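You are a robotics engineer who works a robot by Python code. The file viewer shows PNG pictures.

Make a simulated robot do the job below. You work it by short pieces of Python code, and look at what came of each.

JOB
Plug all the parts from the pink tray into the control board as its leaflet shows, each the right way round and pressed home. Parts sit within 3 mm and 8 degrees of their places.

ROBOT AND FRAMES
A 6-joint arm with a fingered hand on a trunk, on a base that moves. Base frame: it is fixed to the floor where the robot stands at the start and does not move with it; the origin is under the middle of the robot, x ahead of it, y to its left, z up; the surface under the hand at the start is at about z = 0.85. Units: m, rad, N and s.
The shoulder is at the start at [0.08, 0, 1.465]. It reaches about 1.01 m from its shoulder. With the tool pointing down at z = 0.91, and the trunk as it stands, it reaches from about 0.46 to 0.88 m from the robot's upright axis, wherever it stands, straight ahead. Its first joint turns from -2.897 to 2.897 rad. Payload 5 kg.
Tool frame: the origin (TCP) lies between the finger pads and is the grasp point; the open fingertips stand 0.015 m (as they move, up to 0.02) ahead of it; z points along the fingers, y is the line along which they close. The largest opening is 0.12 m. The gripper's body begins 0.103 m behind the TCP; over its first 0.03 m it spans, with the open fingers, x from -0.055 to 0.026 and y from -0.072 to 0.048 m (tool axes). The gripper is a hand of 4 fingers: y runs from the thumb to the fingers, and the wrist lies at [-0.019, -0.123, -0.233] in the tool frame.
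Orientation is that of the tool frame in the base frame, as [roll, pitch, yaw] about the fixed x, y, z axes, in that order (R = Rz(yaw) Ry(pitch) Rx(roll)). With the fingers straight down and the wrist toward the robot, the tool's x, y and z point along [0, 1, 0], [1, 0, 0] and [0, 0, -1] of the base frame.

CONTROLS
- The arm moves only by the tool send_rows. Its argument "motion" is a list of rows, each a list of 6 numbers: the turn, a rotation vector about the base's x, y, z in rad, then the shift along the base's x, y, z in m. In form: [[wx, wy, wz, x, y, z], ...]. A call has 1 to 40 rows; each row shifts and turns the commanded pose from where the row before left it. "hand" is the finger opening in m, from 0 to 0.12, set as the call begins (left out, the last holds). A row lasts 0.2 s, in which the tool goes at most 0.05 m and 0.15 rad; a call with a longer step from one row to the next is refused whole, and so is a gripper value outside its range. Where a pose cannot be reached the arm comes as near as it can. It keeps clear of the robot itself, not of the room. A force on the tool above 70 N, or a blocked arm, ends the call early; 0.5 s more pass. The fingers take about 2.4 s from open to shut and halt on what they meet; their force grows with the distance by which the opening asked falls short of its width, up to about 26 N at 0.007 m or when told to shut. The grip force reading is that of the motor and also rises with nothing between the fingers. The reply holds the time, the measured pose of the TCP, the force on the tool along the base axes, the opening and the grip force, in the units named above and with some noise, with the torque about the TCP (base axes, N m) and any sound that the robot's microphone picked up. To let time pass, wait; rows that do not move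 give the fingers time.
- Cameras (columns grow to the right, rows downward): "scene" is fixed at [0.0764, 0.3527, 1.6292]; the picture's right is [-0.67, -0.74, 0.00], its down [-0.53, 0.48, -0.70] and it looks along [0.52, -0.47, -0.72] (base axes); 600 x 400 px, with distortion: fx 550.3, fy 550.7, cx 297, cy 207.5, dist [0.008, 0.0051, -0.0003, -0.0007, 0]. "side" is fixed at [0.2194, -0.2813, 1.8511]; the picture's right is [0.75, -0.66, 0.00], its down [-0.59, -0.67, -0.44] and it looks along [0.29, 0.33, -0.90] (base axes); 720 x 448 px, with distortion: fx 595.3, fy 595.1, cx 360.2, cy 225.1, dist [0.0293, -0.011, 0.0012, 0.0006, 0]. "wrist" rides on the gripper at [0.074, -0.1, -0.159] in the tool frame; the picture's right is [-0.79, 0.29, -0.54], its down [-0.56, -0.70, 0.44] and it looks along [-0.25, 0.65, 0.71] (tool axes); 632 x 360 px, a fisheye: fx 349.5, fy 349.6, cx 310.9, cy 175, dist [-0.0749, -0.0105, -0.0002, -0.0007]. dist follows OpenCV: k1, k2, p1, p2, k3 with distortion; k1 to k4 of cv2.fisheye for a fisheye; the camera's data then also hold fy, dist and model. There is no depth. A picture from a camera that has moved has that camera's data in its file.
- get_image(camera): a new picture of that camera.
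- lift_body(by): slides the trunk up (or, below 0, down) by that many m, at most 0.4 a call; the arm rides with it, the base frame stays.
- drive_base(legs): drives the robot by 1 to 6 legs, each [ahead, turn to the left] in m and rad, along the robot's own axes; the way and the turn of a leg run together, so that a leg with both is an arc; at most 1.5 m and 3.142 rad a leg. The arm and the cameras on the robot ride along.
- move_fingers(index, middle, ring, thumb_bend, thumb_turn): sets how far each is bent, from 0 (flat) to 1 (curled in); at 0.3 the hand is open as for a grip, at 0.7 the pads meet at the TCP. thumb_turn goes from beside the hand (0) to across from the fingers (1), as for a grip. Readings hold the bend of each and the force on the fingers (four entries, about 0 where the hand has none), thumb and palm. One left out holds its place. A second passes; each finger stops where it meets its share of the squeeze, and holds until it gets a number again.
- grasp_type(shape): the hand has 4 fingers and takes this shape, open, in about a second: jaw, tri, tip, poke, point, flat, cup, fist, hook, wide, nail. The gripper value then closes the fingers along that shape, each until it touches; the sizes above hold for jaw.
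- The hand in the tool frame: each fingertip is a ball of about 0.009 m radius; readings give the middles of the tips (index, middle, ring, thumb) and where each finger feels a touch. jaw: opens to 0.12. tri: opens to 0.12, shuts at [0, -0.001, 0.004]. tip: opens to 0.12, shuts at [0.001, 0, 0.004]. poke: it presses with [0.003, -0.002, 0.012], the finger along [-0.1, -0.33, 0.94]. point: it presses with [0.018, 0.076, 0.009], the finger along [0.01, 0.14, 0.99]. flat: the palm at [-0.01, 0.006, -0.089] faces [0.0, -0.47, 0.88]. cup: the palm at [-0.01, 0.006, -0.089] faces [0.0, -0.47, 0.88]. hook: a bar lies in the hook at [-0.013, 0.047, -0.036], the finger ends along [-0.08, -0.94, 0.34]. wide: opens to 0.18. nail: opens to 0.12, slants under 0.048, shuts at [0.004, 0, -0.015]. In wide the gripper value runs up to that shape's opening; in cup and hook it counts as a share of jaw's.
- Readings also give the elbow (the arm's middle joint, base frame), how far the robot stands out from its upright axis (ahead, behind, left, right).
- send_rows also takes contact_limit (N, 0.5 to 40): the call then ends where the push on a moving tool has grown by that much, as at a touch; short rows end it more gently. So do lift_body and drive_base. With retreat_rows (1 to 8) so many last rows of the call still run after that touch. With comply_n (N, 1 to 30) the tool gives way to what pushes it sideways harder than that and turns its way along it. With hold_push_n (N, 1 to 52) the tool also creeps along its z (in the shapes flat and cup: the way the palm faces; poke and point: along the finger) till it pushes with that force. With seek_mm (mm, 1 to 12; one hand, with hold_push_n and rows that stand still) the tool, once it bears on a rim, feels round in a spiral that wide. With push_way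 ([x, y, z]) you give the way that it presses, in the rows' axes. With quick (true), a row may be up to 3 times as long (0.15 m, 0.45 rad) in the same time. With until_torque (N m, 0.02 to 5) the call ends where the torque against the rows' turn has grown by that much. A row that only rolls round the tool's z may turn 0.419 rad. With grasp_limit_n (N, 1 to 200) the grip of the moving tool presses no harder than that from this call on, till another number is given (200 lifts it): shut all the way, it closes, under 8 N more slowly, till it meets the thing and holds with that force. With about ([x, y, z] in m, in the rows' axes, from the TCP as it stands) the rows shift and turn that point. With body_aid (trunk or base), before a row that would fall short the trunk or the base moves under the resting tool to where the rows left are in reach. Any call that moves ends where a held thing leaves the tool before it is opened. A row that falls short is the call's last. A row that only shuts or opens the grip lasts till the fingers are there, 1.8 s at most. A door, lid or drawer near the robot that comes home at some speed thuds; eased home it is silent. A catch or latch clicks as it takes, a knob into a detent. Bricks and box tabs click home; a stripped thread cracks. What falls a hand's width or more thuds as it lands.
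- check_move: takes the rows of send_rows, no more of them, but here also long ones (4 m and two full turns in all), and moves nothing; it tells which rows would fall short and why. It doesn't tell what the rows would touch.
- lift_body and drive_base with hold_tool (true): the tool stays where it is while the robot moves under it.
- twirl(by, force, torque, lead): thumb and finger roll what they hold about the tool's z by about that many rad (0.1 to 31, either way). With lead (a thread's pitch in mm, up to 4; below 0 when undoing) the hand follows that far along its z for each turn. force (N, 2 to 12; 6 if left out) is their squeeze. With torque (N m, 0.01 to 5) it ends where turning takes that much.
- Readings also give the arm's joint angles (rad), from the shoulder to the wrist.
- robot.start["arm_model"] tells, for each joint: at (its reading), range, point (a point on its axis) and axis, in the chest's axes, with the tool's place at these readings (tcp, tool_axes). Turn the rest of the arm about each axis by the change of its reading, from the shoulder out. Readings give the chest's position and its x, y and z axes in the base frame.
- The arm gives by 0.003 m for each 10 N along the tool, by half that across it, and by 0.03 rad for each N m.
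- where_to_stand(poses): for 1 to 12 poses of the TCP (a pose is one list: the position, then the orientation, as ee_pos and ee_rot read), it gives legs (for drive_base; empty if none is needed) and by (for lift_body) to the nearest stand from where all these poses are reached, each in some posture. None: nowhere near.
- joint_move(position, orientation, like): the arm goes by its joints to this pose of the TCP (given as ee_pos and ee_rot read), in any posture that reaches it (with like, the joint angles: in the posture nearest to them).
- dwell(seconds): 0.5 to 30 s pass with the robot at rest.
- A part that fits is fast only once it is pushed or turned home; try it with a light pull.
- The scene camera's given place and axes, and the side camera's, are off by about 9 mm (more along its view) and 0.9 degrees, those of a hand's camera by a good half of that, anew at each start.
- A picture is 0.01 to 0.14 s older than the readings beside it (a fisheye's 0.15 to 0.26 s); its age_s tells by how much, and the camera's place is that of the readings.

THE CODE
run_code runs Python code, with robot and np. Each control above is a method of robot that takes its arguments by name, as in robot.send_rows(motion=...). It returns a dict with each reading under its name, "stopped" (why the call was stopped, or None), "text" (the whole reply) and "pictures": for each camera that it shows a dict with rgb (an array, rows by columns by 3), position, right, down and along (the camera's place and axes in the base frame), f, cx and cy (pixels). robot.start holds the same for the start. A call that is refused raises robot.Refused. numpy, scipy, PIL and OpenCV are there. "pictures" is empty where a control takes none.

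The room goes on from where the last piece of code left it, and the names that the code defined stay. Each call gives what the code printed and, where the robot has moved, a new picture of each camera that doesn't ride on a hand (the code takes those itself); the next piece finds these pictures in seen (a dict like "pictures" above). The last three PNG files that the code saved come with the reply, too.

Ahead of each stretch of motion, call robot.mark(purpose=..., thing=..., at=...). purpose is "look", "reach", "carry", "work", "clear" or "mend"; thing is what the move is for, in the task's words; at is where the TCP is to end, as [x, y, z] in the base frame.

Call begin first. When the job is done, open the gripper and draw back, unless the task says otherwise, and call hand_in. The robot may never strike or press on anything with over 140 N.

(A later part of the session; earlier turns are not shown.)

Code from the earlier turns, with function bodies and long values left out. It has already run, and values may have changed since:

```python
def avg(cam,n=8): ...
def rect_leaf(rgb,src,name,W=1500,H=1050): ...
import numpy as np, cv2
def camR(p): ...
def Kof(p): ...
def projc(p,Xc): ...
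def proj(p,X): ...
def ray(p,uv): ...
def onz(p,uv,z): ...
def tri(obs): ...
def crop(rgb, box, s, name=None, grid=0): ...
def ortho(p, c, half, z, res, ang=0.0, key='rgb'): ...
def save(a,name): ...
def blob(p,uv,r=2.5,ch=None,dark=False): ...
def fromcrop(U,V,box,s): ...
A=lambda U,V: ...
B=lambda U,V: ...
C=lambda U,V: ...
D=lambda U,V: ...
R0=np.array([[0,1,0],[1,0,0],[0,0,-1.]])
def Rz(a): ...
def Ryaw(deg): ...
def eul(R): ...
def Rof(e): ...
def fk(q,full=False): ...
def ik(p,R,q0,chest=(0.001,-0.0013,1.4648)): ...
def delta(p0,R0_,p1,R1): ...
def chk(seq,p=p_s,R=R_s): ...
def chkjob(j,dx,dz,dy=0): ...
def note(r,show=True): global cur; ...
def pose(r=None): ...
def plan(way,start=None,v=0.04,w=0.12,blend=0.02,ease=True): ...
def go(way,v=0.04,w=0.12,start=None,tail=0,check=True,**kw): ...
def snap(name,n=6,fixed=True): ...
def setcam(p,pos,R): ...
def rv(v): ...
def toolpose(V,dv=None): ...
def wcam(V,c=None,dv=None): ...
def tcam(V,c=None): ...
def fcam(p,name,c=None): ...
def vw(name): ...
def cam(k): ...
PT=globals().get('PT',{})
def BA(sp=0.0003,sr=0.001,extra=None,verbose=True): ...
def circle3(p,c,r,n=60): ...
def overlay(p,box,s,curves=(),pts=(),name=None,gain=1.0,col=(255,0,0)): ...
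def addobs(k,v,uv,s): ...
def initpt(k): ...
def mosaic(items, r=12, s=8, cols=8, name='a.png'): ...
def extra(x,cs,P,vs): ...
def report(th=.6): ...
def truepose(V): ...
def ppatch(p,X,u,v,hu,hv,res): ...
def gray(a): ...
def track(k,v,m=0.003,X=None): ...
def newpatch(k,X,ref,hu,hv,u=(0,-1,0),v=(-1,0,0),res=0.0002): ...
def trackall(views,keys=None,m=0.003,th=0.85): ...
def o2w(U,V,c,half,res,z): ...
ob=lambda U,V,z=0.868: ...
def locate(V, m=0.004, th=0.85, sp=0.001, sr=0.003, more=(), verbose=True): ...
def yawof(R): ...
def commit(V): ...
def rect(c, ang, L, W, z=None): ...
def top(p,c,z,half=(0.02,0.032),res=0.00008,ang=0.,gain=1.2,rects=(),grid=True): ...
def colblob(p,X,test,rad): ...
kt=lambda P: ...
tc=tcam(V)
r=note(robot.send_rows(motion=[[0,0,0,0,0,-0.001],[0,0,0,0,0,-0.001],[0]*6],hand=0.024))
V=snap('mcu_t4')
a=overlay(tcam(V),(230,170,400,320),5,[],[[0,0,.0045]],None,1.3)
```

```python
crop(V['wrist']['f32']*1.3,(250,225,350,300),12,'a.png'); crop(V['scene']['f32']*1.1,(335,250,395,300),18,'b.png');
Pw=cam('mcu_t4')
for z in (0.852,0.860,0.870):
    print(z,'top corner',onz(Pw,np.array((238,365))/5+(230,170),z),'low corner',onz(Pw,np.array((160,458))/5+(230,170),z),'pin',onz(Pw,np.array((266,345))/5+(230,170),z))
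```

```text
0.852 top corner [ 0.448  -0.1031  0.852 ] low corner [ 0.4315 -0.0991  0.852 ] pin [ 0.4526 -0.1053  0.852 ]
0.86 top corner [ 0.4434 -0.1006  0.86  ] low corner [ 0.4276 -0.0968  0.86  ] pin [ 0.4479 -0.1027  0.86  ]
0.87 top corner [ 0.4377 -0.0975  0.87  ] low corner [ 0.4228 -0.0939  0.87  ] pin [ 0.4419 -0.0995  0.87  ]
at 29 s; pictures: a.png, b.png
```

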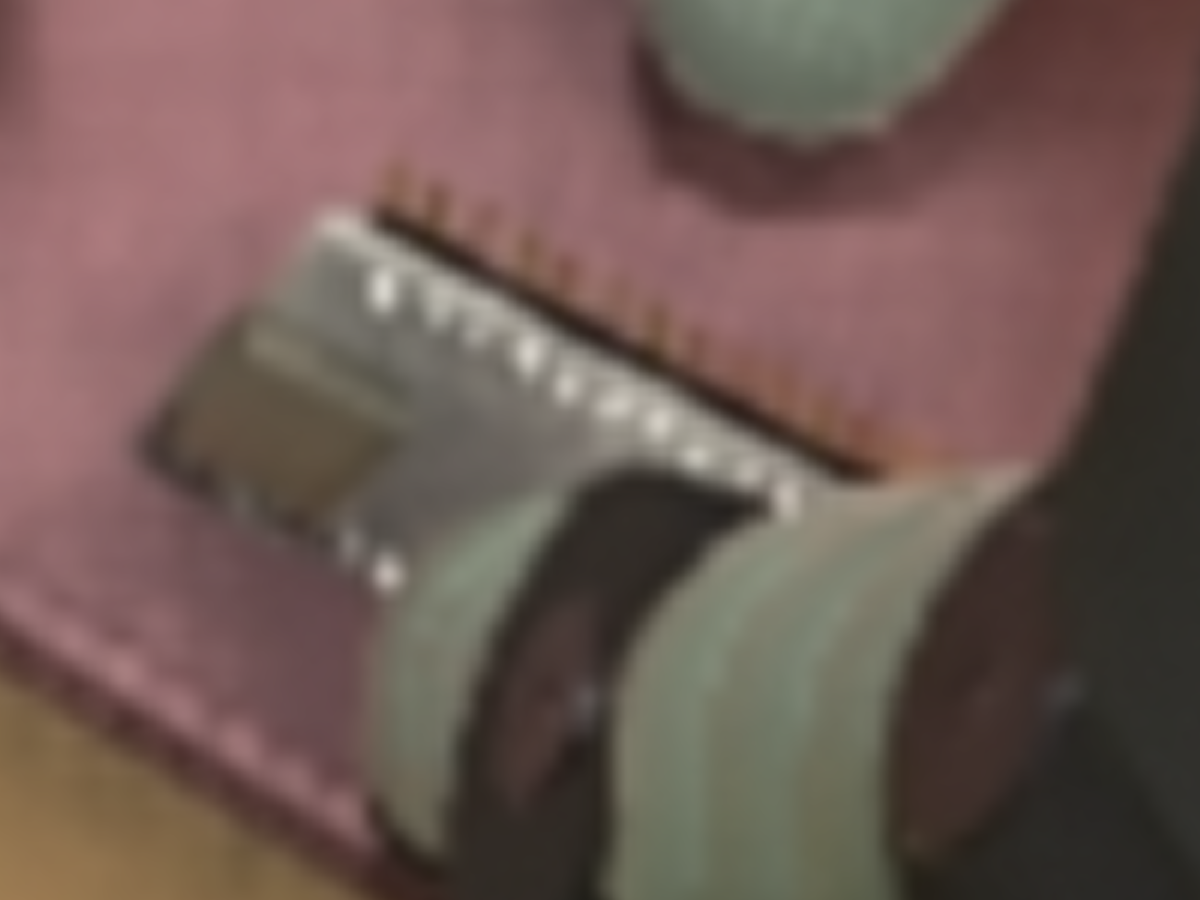

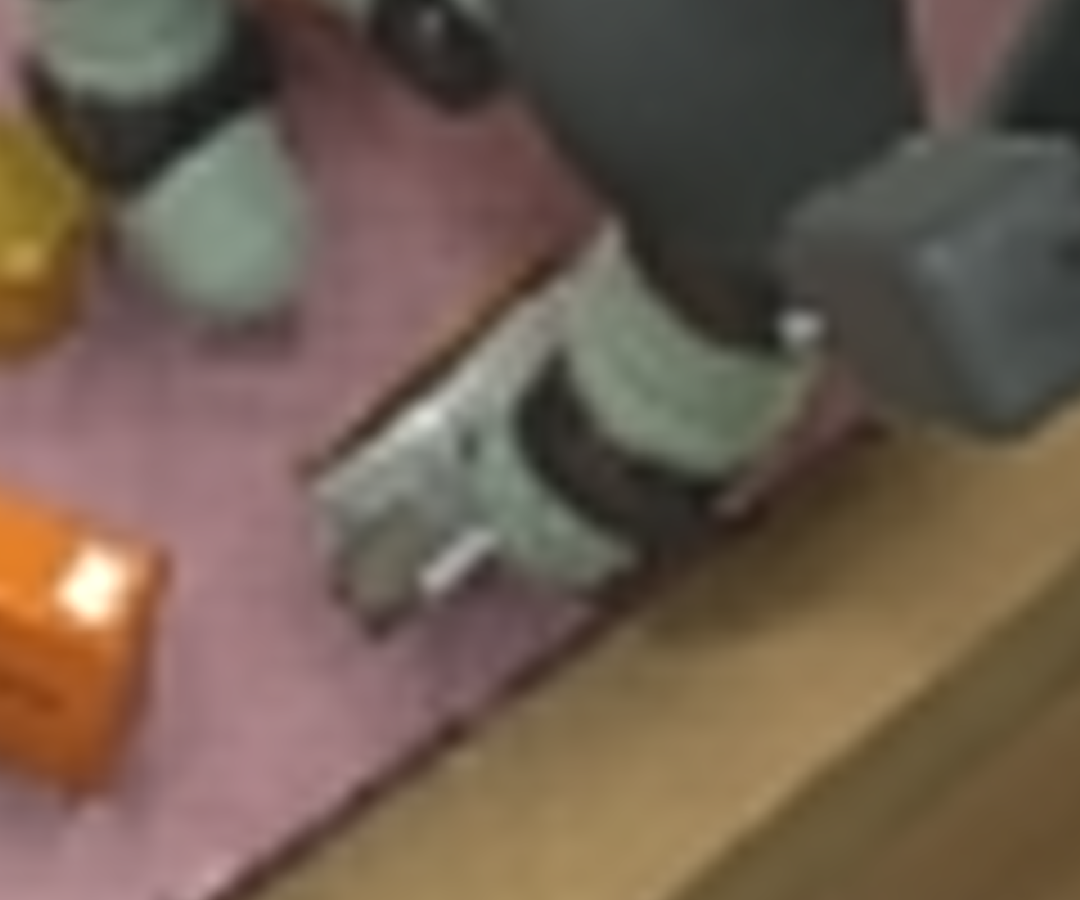

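```python
P,R=toolpose(V)
r=go([((0.4460,-0.1205,0.8765),1.4),((0.4605,-0.1207,0.8792),1.4)],v=0.003,start=(P,R),hand=0.020,tail=3)
V=snap('mcu_t5'); locate(V)
a=overlay(tcam(V),(230,170,400,320),6,[],[[0,0,.0045]],'a.png',1.3)
crop(V['scene']['f32']*1.1,(325,240,395,300),14,'b.png');
```

```text
t 31.6 stop None pos [0.4606, -0.1214, 0.8802] rot [3.138, 0.004, 1.595] F [-0.7, 0.0, 0.0] M [0.02, 0.0, 0.02] open 0.0201 grip 0.0 ff [0.1, 0.0, 0.0, 0.1, 0.0, 0.0]
mcu_t5 marks 14 / 14 rms 0.06 pos [ 0.4605 -0.1209  0.8793] yaw 1.41 | vis-ee [-0.1  0.5 -0.9] [2.1 2.  0.3] | vis-cam [ 3.3  3.7 -2.2 -0.1 -0.4 -0.2]
at 32 s; pictures: scene, side, a.png, b.png
```

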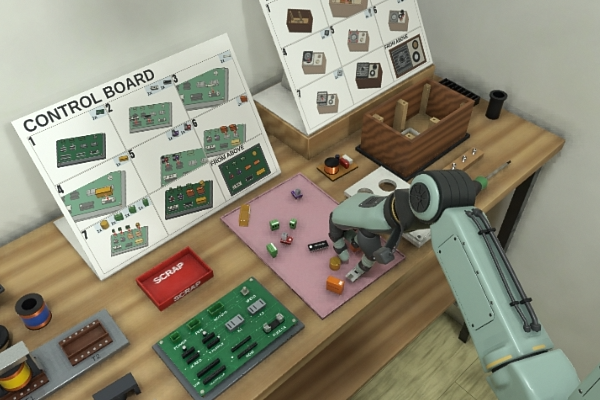

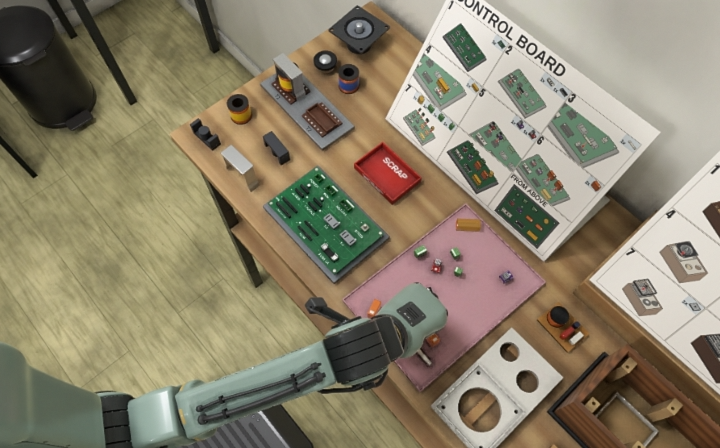

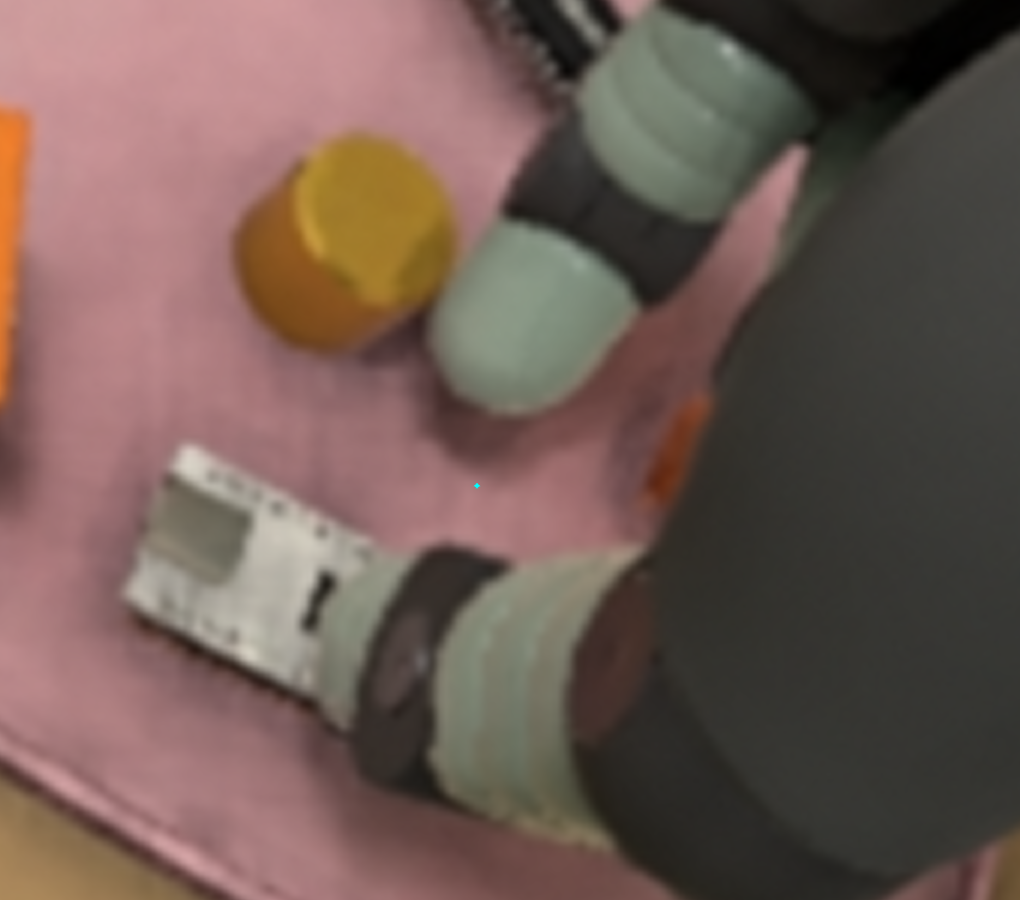

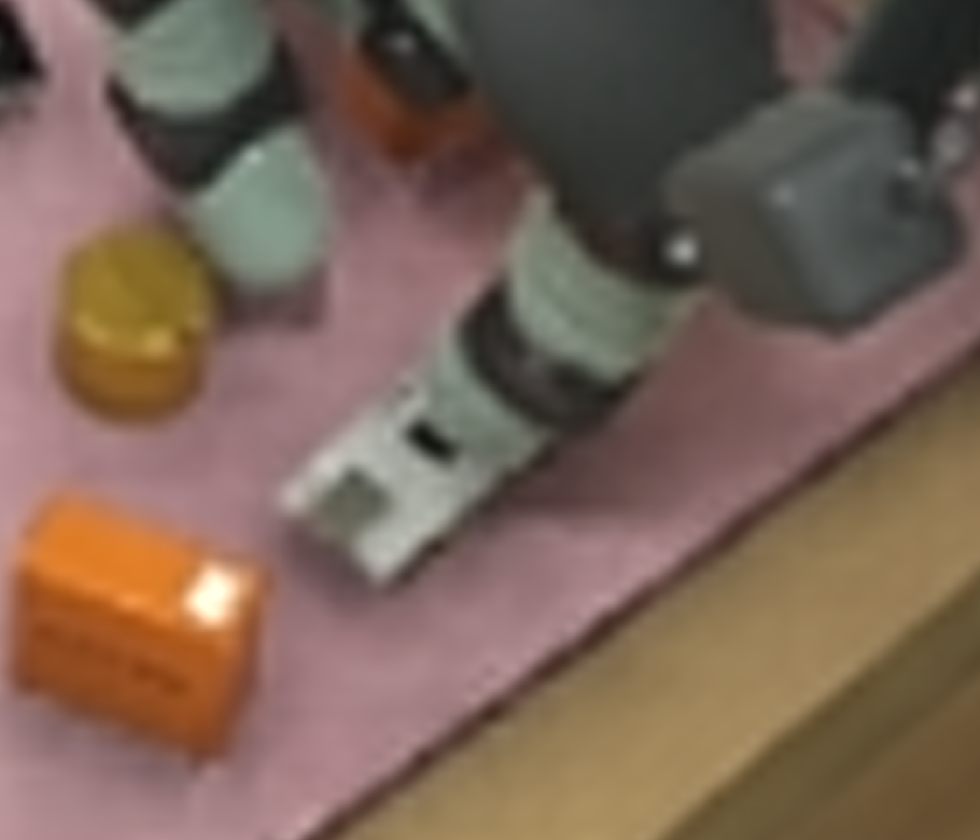

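```python
P,R=toolpose(V)
r=go([((0.457,-0.1207,0.890),1.4),((0.448,-0.1205,0.903),1.4)],v=0.015,start=(P,R))
r=note(robot.grasp_type(shape='nail')); print(r['fingertips'])
r=note(robot.send_rows(motion=[[0]*6]*3,hand=0.029)); print(r['text'])
V=snap('nail29'); locate(V)
tc=tcam(V); ft=np.array(r['fingertips'])
overlay(tc,(200,130,400,330),6,[circle3(tc,ft[i],0.009) for i in (0,3)],[ft[0],ft[3],[0,0,0]],'a.png',1.3)
crop(V['scene']['f32']*1.1,(315,205,415,295),10,'b.png');
```

```text
t 32.9 stop None pos [0.4487, -0.119, 0.9039] rot [-3.138, -0.002, 1.595] F [0.3, 0.5, -0.4] M [0.02, -0.02, -0.03] open 0.0201 grip 0.0 ff [0.0, 0.1, 0.1, 0.0, 0.0, 0.0]
t 33.8 stop None pos [0.4486, -0.1189, 0.9041] rot [-3.138, -0.002, 1.595] F [-0.2, -0.8, 0.1] M [0.01, -0.03, -0.01] open 0.1114 grip 0.0 ff [0.1, 0.0, 0.1, 0.0, 0.0, 0.1]
[[0.0004, 0.0645, 0.0046], [-0.0111, -0.0043, -0.0556], [-0.0332, -0.0079, -0.0647], [0.0003, -0.0689, 0.0026]]
t 36.4 stop None pos [0.4485, -0.1189, 0.9041] rot [-3.138, -0.002, 1.595] F [0.5, -0.4, -0.3] M [0.02, 0.01, 0.02] open 0.0288 grip 0.0 ff [0.0, 0.0, 0.0, 0.0, 0.0, 0.0]
clock: 36.4
ee_pos: [0.4485, -0.1189, 0.9041]
ee_rot: [-3.138, -0.002, 1.595]
contact_force: [0.5, -0.4, -0.3]
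mean force: [-0.04, 0.04, 0.01]
moment: [0.02, 0.01, 0.02]
opening: 0.0288
grip_force: 0.0
shape: nail
bend: [0.71, 0.93, 0.95, 0.48, 1.0]
finger forces: [0.0, 0.0, 0.0, 0.0, 0.0, 0.0]
fingertips: [[0.0039, 0.0226, -0.0143], [-0.0129, -0.0037, -0.0546], [-0.0332, -0.0079, -0.0647], [0.0036, -0.0247, -0.0167]]
joint angles: [0.454, -0.11, 0.0, 2.033, 0.288, -1.346, -0.457]
elbow: [0.0291, 0.0027, 1.0548]
joints allow a turn about the tool's z of: [1.745, -1.222]
trunk travel left (down, up): [-0.744, 0.096]
robot x, y, heading: [-0.0457, -0.001, -0.002]
stands out: [0.569, 0.296, 0.338, 0.338]
chest position: [-0.0471, 0.0001, 1.4652]
chest axes: [[1.0, 0.0001, 0.0], [-0.0001, 1.0, 0.0], [0.0, 0.0, 1.0]]
nail29 marks 16 / 16 rms 0.05 pos [ 0.4476 -0.1202  0.9031] yaw 1.39 | vis-ee [-0.9 -1.3 -1. ] [ 1.2 -0.1  0.1] | vis-cam [ 0.6  2.8 -2.9  0.6 -1.5 -0. ]
at 36 s; pictures: scene, side, a.png, b.png
```

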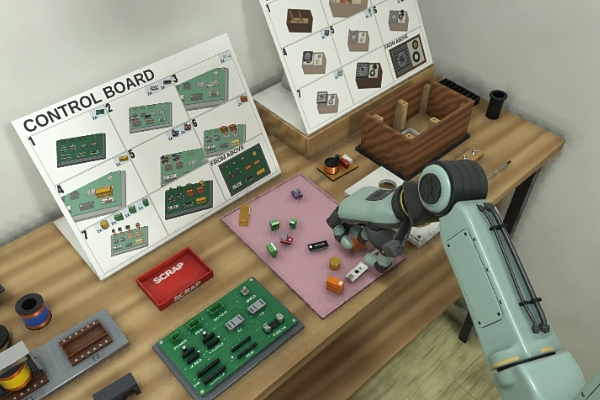

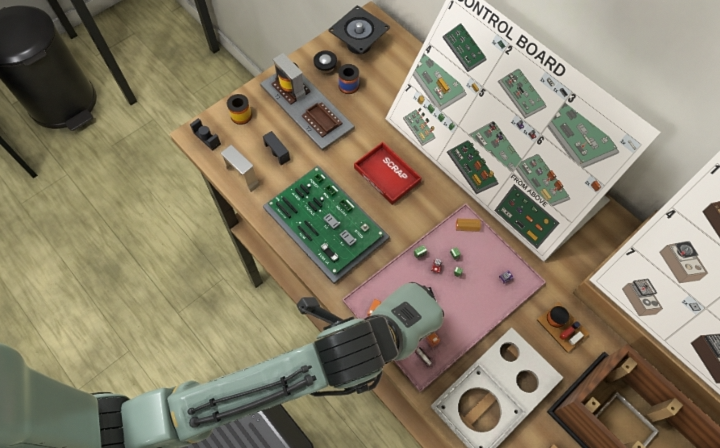

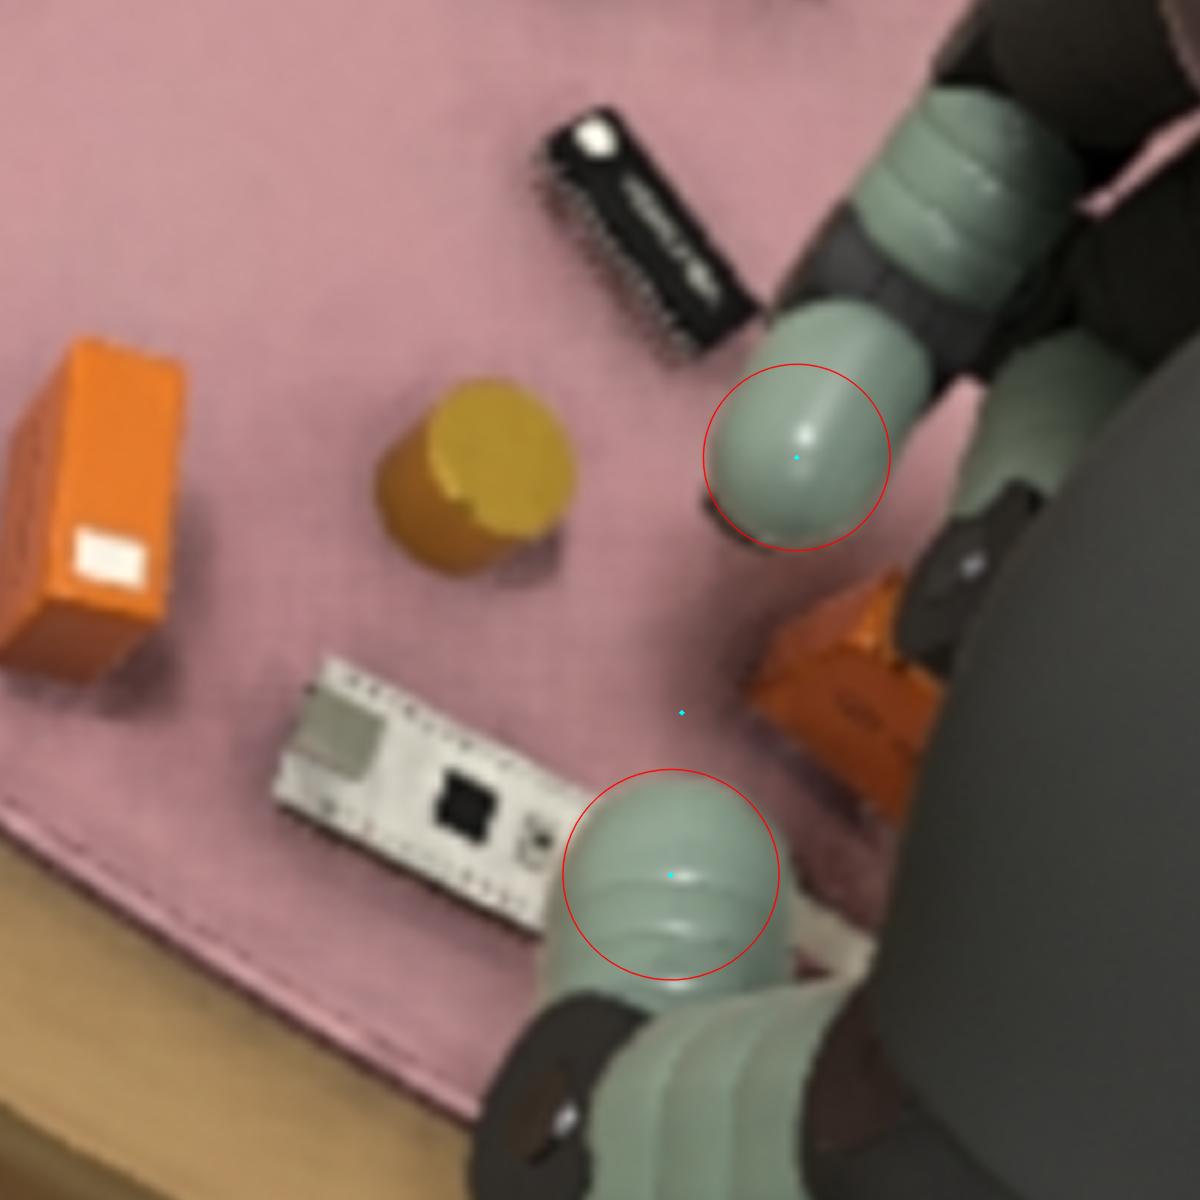

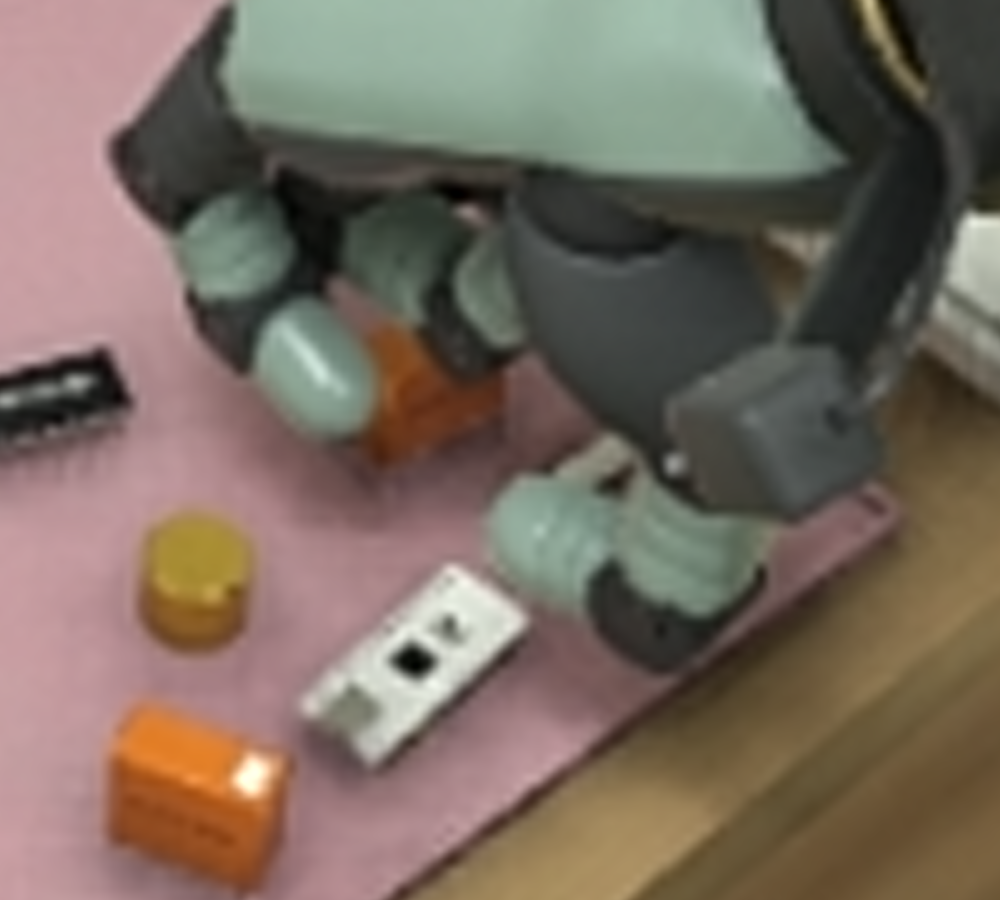

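```python
def onplane(p,uv,n,d):
    r_=ray(p,uv)[0]; o=np.asarray(p['position']); n=np.array(n,float); return o+r_*(d-n@o)/(n@r_)
tc=tcam(V); P,R=toolpose(V); sc=cam('nail29.scene')
sct=setcam(sc,R.T@(sc['position']-P),camR(sc)@R)
W_=lambda U,Vv: np.array([U,Vv])/6+(200,130); S_=lambda U,Vv: np.array([U,Vv])/10+(315,205)
for nme,a,b in [('idx tip',W_(800,455),S_(330,388)),('th tip',W_(672,875),S_(535,528)),('th IP',W_(600,1130),S_(665,600)),('idx DIP',W_(880,300),S_(255,305))]:
    print(nme,*tri([(tc,a),(sct,b)]),'| plane',onplane(tc,a,(1,0,0),0.004),onplane(sct,b,(1,0,0),0.004))
print('nail corner',[onplane(tc,W_(705,510),(1,0,0),x) for x in (0.008,0.009,0.01)])
c=(0.4475,-0.1205)
save(np.vstack([top(cam('nail29'),c,0.8613,rects=[(.0432,.018)],ang=3),top(cam('nail29.scene'),c,0.8613,rects=[(.0432,.018)],ang=3,gain=1)]),'a.png')
crop(V['wrist']['f32']*1.3,(290,160,370,240),12,'b.png');
```

```text
idx tip [ 0.0036  0.0233 -0.0136] [array([-0.6 ,  0.15]), array([ 0.03, -0.21])] | plane [ 0.004   0.0224 -0.0152] [ 0.004   0.023  -0.0136]
th tip [ 0.0009 -0.0215 -0.0121] [array([ 0.88, -1.01]), array([0.2 , 0.38])] | plane [ 0.004  -0.0253 -0.0178] [ 0.004  -0.0232 -0.0172]
th IP [ 0.0078 -0.0528 -0.0285] [array([0.02, 0.55]), array([-0.15, -0.05])] | plane [ 0.004  -0.0498 -0.0207] [ 0.004  -0.0506 -0.0231]
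idx DIP [ 0.0027  0.0422 -0.0185] [array([-0.34,  0.04]), array([ 0.04, -0.12])] | plane [ 0.004   0.0393 -0.0215] [ 0.004   0.0412 -0.0201]
nail corner [array([ 0.008 ,  0.0165, -0.0072]), array([ 0.009 ,  0.0148, -0.0096]), array([ 0.01  ,  0.013 , -0.0119])]
at 36 s; pictures: a.png, b.png
```

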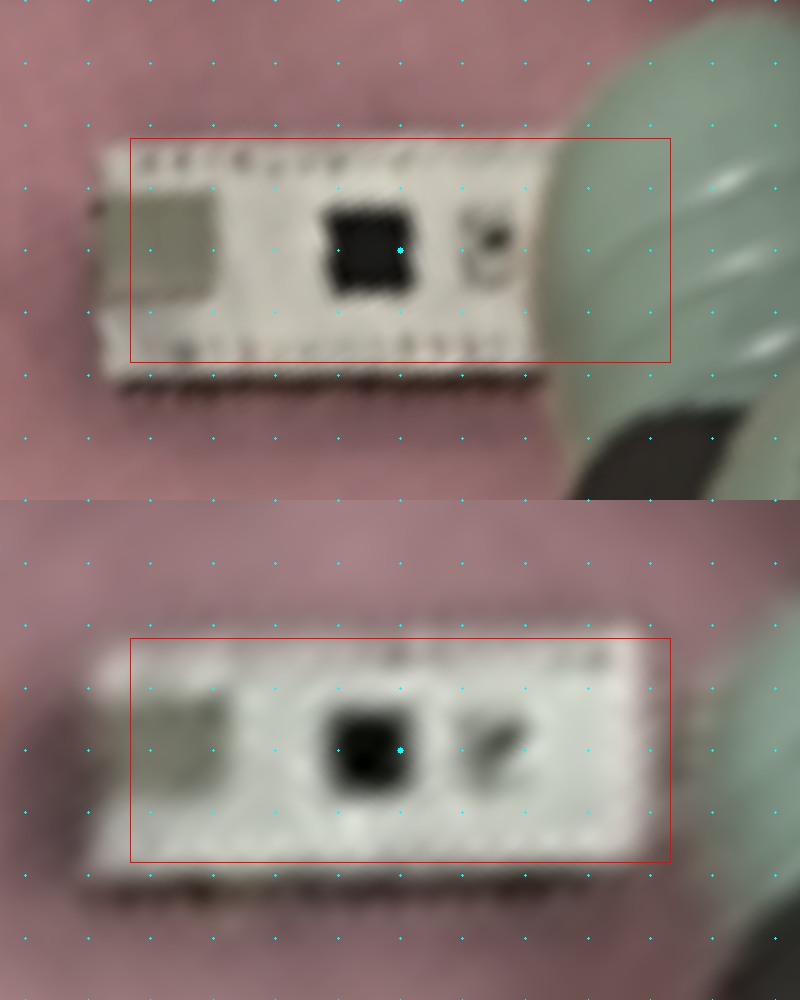

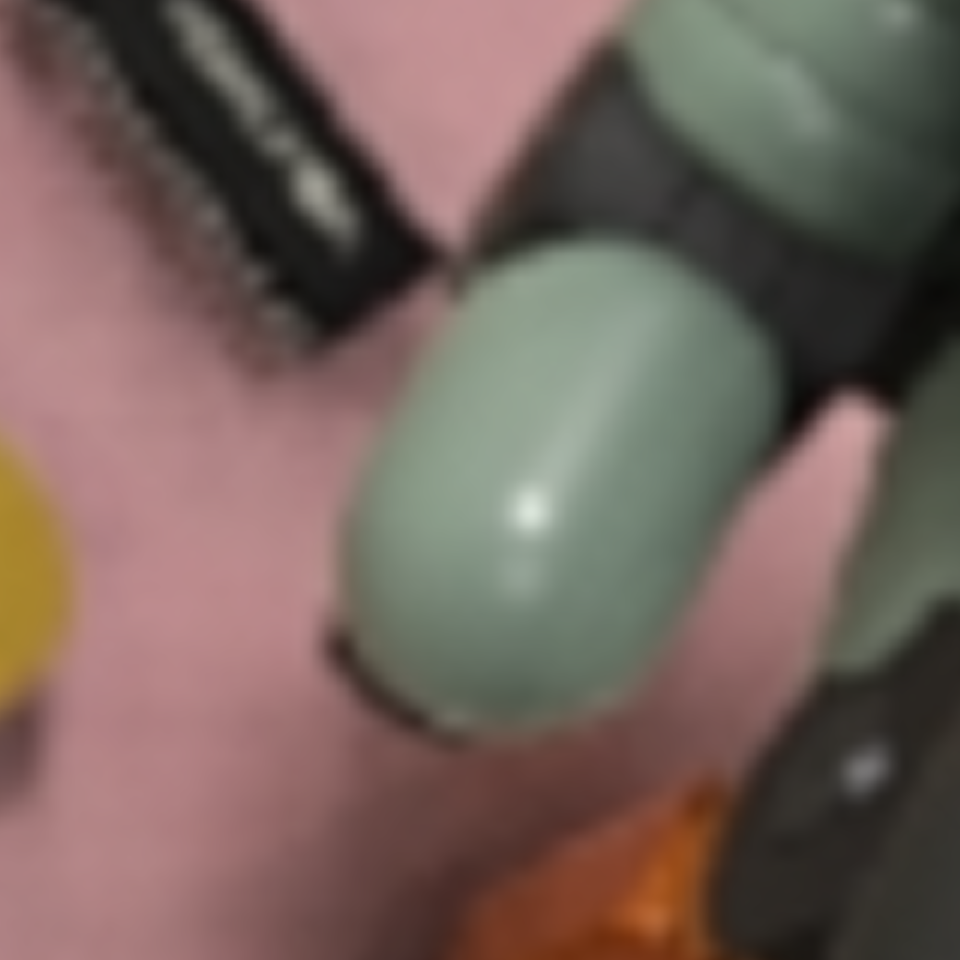

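```python
def toolcam(n,which):
    W=vw(n); P,R=toolpose(W); c=cam(n+'.'+which); return setcam(c,R.T@(c['position']-P),camR(c)@R)
def sideview(c,x,res=0.0002,yr=(-0.08,0.08),zr=(-0.10,0.025),gain=1.3):
    Y,Z=np.meshgrid(np.arange(yr[1],yr[0],-res),np.arange(zr[0],zr[1],res)); uv=proj(c,np.stack([np.full(Y.shape,x),Y,Z],-1)).astype(np.float32)
    o=np.ascontiguousarray(np.clip(cv2.remap(c['f32'],uv[...,0],uv[...,1],cv2.INTER_CUBIC)*gain,0,255).astype(np.uint8))
    for y in np.arange(-0.08,0.081,0.01):
        for z in np.arange(-0.1,0.021,0.01): cv2.circle(o,(int(round((yr[1]-y)/res)),int(round((z-zr[0])/res))),3 if abs(y)+abs(z)<1e-6 else 1,(255,0,0),-1)
    return o
save(np.vstack([np.hstack([sideview(toolcam('back','scene'),-0.012),sideview(toolcam('in1','scene'),-0.012)]),np.hstack([sideview(toolcam('nail29','scene'),-0.012),sideview(toolcam('nail29','scene'),0.004)])]),'a.png')
print(PT['rel2'],PT['rel1'])
```

```text
[ 0.4853 -0.171   0.8827] [ 0.4385 -0.0676  0.8826]
at 36 s; pictures: a.png
```

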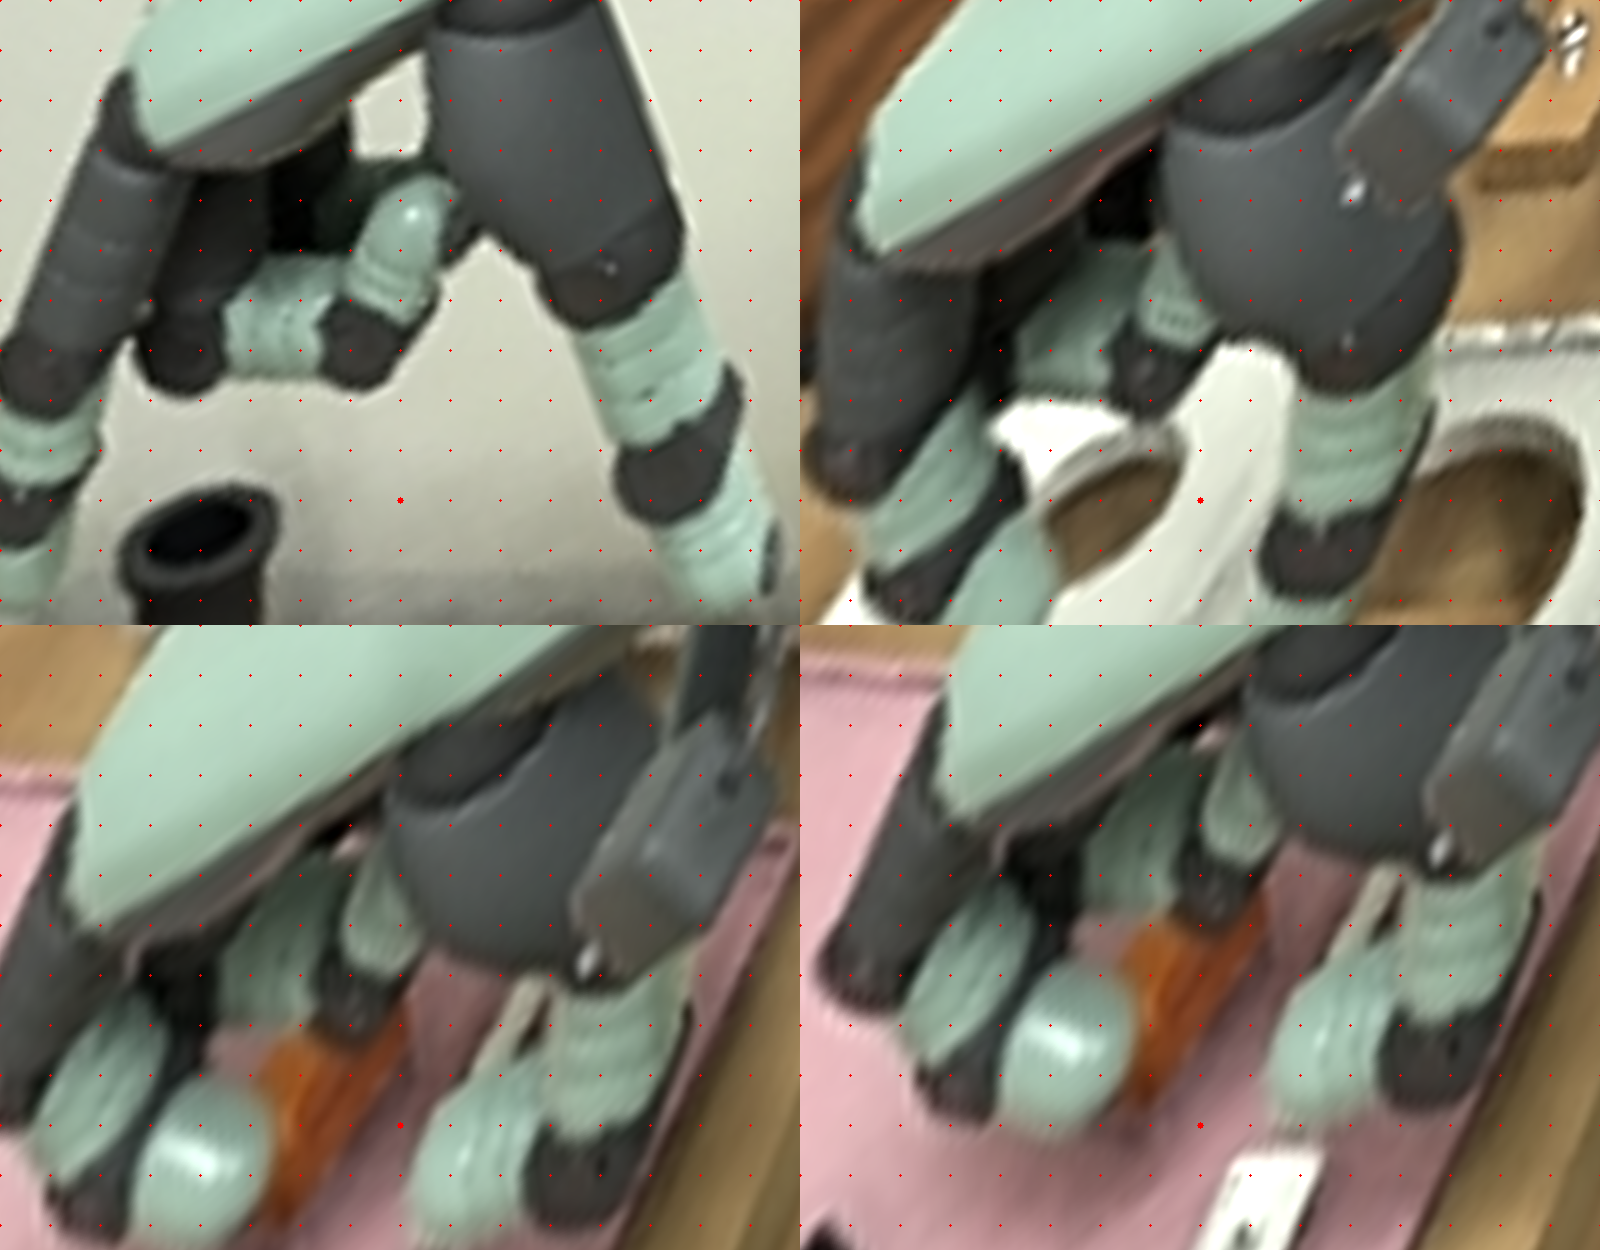

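```python
print('mid DIP',*tri([(tc,W_(960,590)),(sct,S_(470,325))]))
cb=toolcam('back','scene'); ci=toolcam('in1','scene')
def sv2uv(c,x,U,Vv): return proj(c,np.array([x,0.08-U*0.0002,-0.1+Vv*0.0002]))
print('mid DIP2',*tri([(cb,sv2uv(cb,-.012,358,345)),(ci,sv2uv(ci,-.012,350,372)),(sct,sv2uv(sct,-.012,360,372)),(tc,W_(960,590))]))
ims=[top(cam(n),(0.4865,-0.1615),0.8824,half=(0.016,0.026),ang=-3,rects=[(.029,.0127)],gain=1) for n in ['in1','side']]
ims+=[top(cam(n),(0.4475,-0.0635),0.8824,half=(0.016,0.026),ang=-66,rects=[(.029,.0127)],gain=1) for n in ['nail29','side']]
save(np.vstack([np.hstack(ims[:2]),np.hstack(ims[2:])]),'a.png')
crop(V['wrist']['f32']*1.6,(300,100,420,270),7,'b.png');
```

```text
mid DIP [-0.0056  0.0029 -0.0369] [array([ 3.  , -0.14]), array([-0.34,  0.86])]
mid DIP2 [-0.0056  0.0045 -0.0341] [array([0.5 , 0.81]), array([ 0.3 , -0.43]), array([-0.58, -0.23]), array([ 0.25, -0.71])]
at 36 s; pictures: a.png, b.png
```

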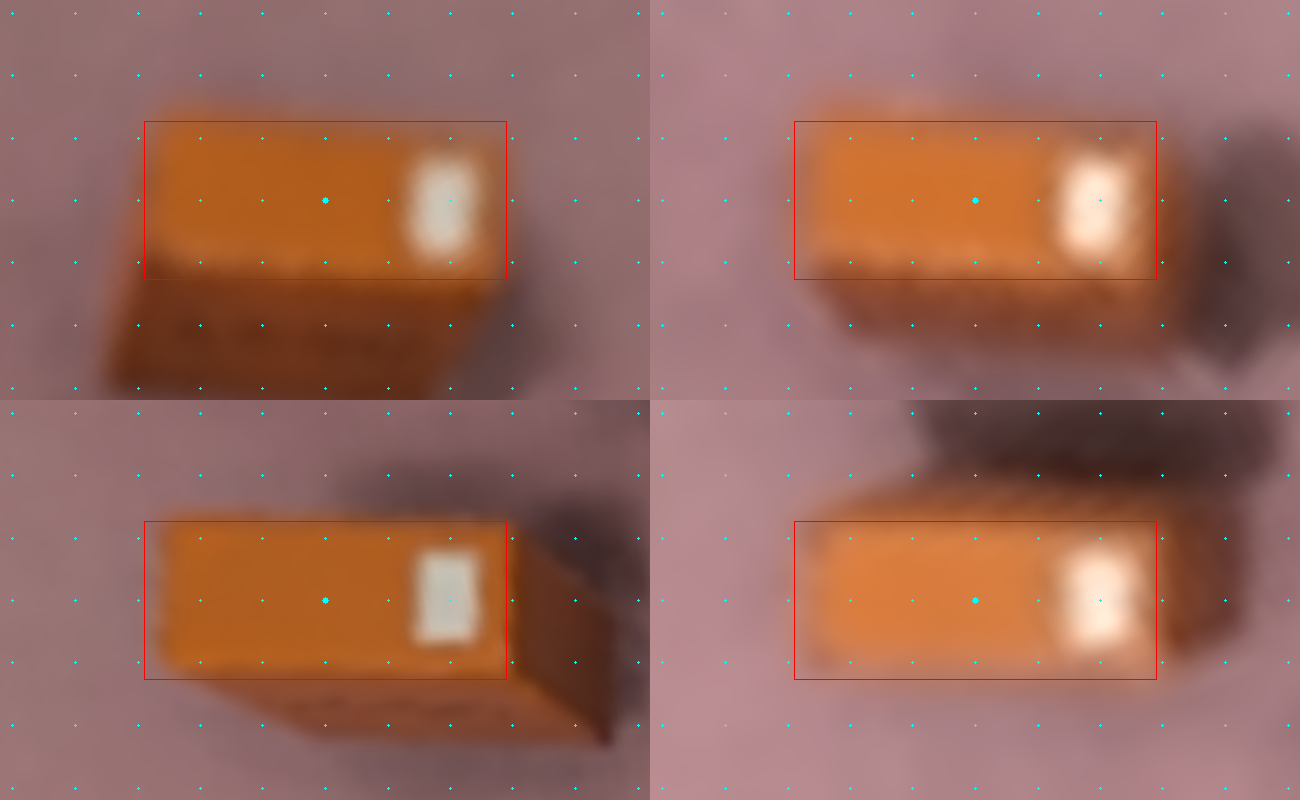

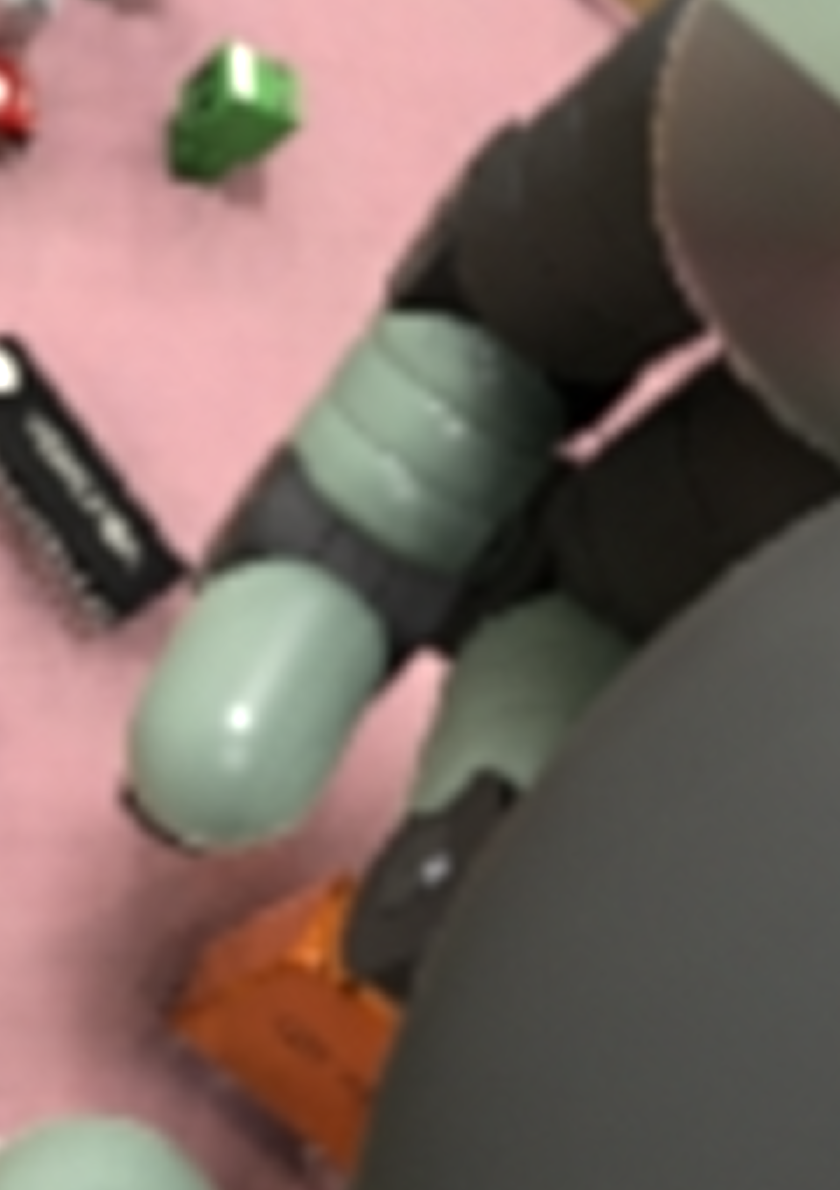

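```python
for n in ['mcu_grip','mcu_pre2','mcu_t3','mcu_t5','nail29']: commit(vw(n))
ZFIX={'tNL':(0.8552,0.0003)}
BA(sp=.0006,sr=.002,extra=extra)
for k in ['romdot','reddot','rel1','rel2','tNL','tNR','K1','K1top','sNL','sNR','sFR','sFL']: print(k,PT[k])
V=vw('nail29'); EEB=np.array([2,1.5,0,-1,0,-0.5])*1e-3
a=blob(V['wrist'],W_(465,806),6,dark=True); b=blob(V['scene'],S_(412,660),2.5,dark=True)
zm=PT['mcu'][2]; print(zm,onz(cam('nail29'),a,zm),onz(cam('nail29.scene'),b,zm))
MC=onz(cam('nail29'),a,zm)
save(np.vstack([top(cam('nail29'),MC,zm-.001,rects=[(.0432,.018)],ang=3.7),top(cam('nail29.scene'),MC,zm-.001,rects=[(.0432,.018)],ang=3.7,gain=1)]),'a.png')
KNOB,e=tri([(cam(v),colblob(cam(v),np.array([0.486,-0.102,0.868]),kt,0.014)) for v in ['in1','in2b','mcu_pre','nail29','scene','side']]); print(KNOB,toolpose(V)[0])
```

```text
scene [ 0.3 -1.2  1.8 -5.   4.5  6.2] sd [2.6 2.8 2.6 2.7 2.7 2.8]
side [-4.5  2.1 -0.8  1.8 -0.6 -2.7] sd [3.1 3.6 2.4 3.5 3.2 2.5]
wrist [ 3.6 11.3 -2.5 -1.2 -0.5 -2.6] sd [2.  1.6 2.3 0.7 0.7 1. ]
  scene 32 rms 0.17 
  side 31 rms 0.12 
  in1 25 rms 0.26 [-2.36 -2.12  7.74 -0.44 -0.26  0.5 ]
  in2b 24 rms 0.24 [ 0.09  1.44 -1.55 -0.15  0.62 -0.59]
  mcu_pre 15 rms 0.04 [ 0.71 -0.03 -1.39  0.93 -0.34  0.37]
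  mcu_grip 12 rms 0.07 [ 0.55 -0.34 -0.64 -0.73 -0.7   0.48]
  mcu_pre2 12 rms 0.07 [ 0.09 -0.68 -1.07  0.24  0.57  0.26]
  mcu_t3 12 rms 0.07 [ 1.02  0.15 -0.37 -0.11  0.58  0.03]
  mcu_t5 14 rms 0.06 [ 1.65  1.46 -1.01 -0.08  0.06 -0.28]
  nail29 16 rms 0.05 [-0.64  0.32 -1.6   0.56 -1.04 -0.28]
  start 11 rms 0.28 [ 0.85  0.25  0.55 -0.18  0.48 -0.09]
extra [-0.2  0.7 -0.3  1.  -0.1 -0.9 -0.1 -0.7 -0.1  0.8  0.2 -0.1 -0.1  0.1 -0.1  0.1 -0.4 -0.1  0.   0.5 -0.1  0.2 -0.1 -0.1 -0.   0.  -0.   0.   0.1 -0.  -0.1
  0.  -0.1  0.   0.   0.1  0.  -0.  -0.  -0.   0.  -0.4]
romdot [ 0.543  -0.0957  0.8617]
reddot [ 0.5799 -0.0778  0.8643]
rel1 [ 0.4376 -0.0666  0.8842]
rel2 [ 0.4845 -0.1699  0.8842]
tNL [ 0.42   -0.01    0.8551]
tNR [ 0.4148 -0.213   0.8547]
K1 [0.4852 0.111  0.8712]
K1top [0.4986 0.1111 0.879 ]
sNL [0.4397 0.2157 0.8721]
sNR [0.4411 0.0356 0.8721]
sFR [0.5507 0.0365 0.8721]
sFL [0.5495 0.2166 0.8721]
0.8639142468902331 [ 0.4459 -0.1165  0.8639] [ 0.4458 -0.1163  0.8639]
[ 0.4857 -0.102   0.8673] [ 0.4476 -0.1198  0.9028]
at 36 s; pictures: a.png
```

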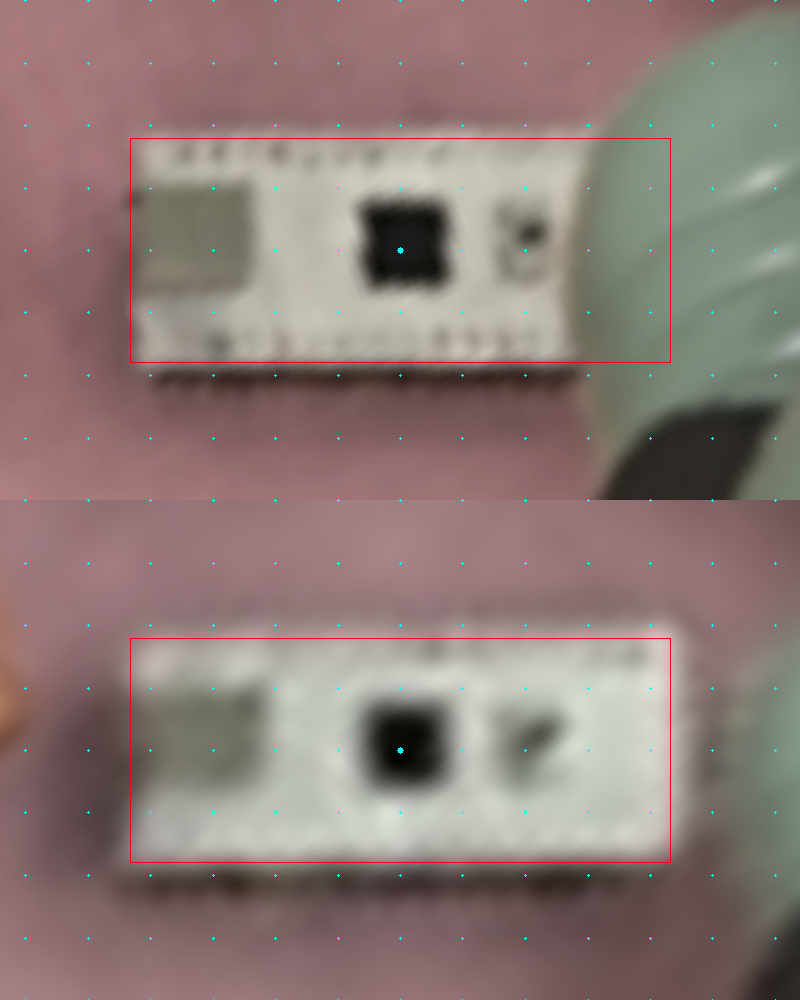

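```python
def Rt(yaw,lean=0,pitch=0): return Rz(np.radians(yaw))@rv([-np.radians(lean),0,0])@rv([0,np.radians(pitch),0])@R0
PN=np.array([0.0037,-0.0005,-0.015]); PTIP=np.array([0.0008,-0.0005,0.0042])
def tcp_for(p,R,off=PN): return np.array(p)-R@off
def show(V,box=(215,140,385,300),s=7,name='a.png',gain=1.3,tips=True):
    tc=tcam(V); ft=np.array(V['r']['fingertips'])
    return overlay(tc,box,s,[],[ft[0],ft[3]] if tips else [],name,gain)
def tips(r): print('   tips',r['fingertips'][0],r['fingertips'][3],'touch',r.get('touch'),'mean',r.get('mean force'),'snd',r.get('sound'))
Rg=Rt(-0.5,8); g=np.array([0.4465,-0.1218,0.8635])
r=go([(tcp_for(g+[0,0,0.018],Rg),Rg)],v=0.015,w=0.06,start=toolpose(V),hand=0.026,tail=1)
r=note(robot.send_rows(motion=[[0,0,0,0,0,-0.003]]*4+[[0,0,0,0,0,-0.0015]]*7+[[0]*6]*2,contact_limit=3)); tips(r)
V=snap('mcu_n1'); locate(V); P,R=toolpose(V); print('pinch',P+R@PN)
show(V); crop(V['scene']['f32']*1.1,(305,215,415,305),10,'b.png');
```

```text
t 37.7 stop None pos [0.4497, -0.1272, 0.868] rot [3.14, 0.14, 1.564] F [0.6, 0.4, -0.8] M [0.01, -0.02, -0.01] open 0.0266 grip 0.1 ff [0.0, 0.0, 0.0, 0.0, 0.0, 0.0]
t 40.4 stop stopped in row 11: the force on the tool changed by as much as was asked; the commanded pose now lies on the row's line, as far along as the tool got pos [0.4489, -0.1281, 0.8497] rot [3.14, 0.14, 1.564] F [0.4, -0.1, 0.5] M [0.0, -0.03, 0.0] open 0.0266 grip 0.1 ff [0.6, 0.0, 0.0, 0.0, 0.1, 0.0]
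   tips [0.0042, 0.0217, -0.0158] [0.0028, -0.0234, -0.0175] touch [[0.0086, 0.0181, -0.0062], None, None, None] mean None snd None
mcu_n1 marks 4 / 4 rms 0.06 pos [ 0.448  -0.1282  0.8489] yaw -0.22 | vis-ee [-0.9 -0.1 -0.8] [0.3 1.4 2.8] | vis-cam [-0.3 -0.  -1.6 -0.6  0.4  0.9]
pinch [ 0.4475 -0.1224  0.8632]
at 40 s; pictures: scene, side, a.png, b.png
```

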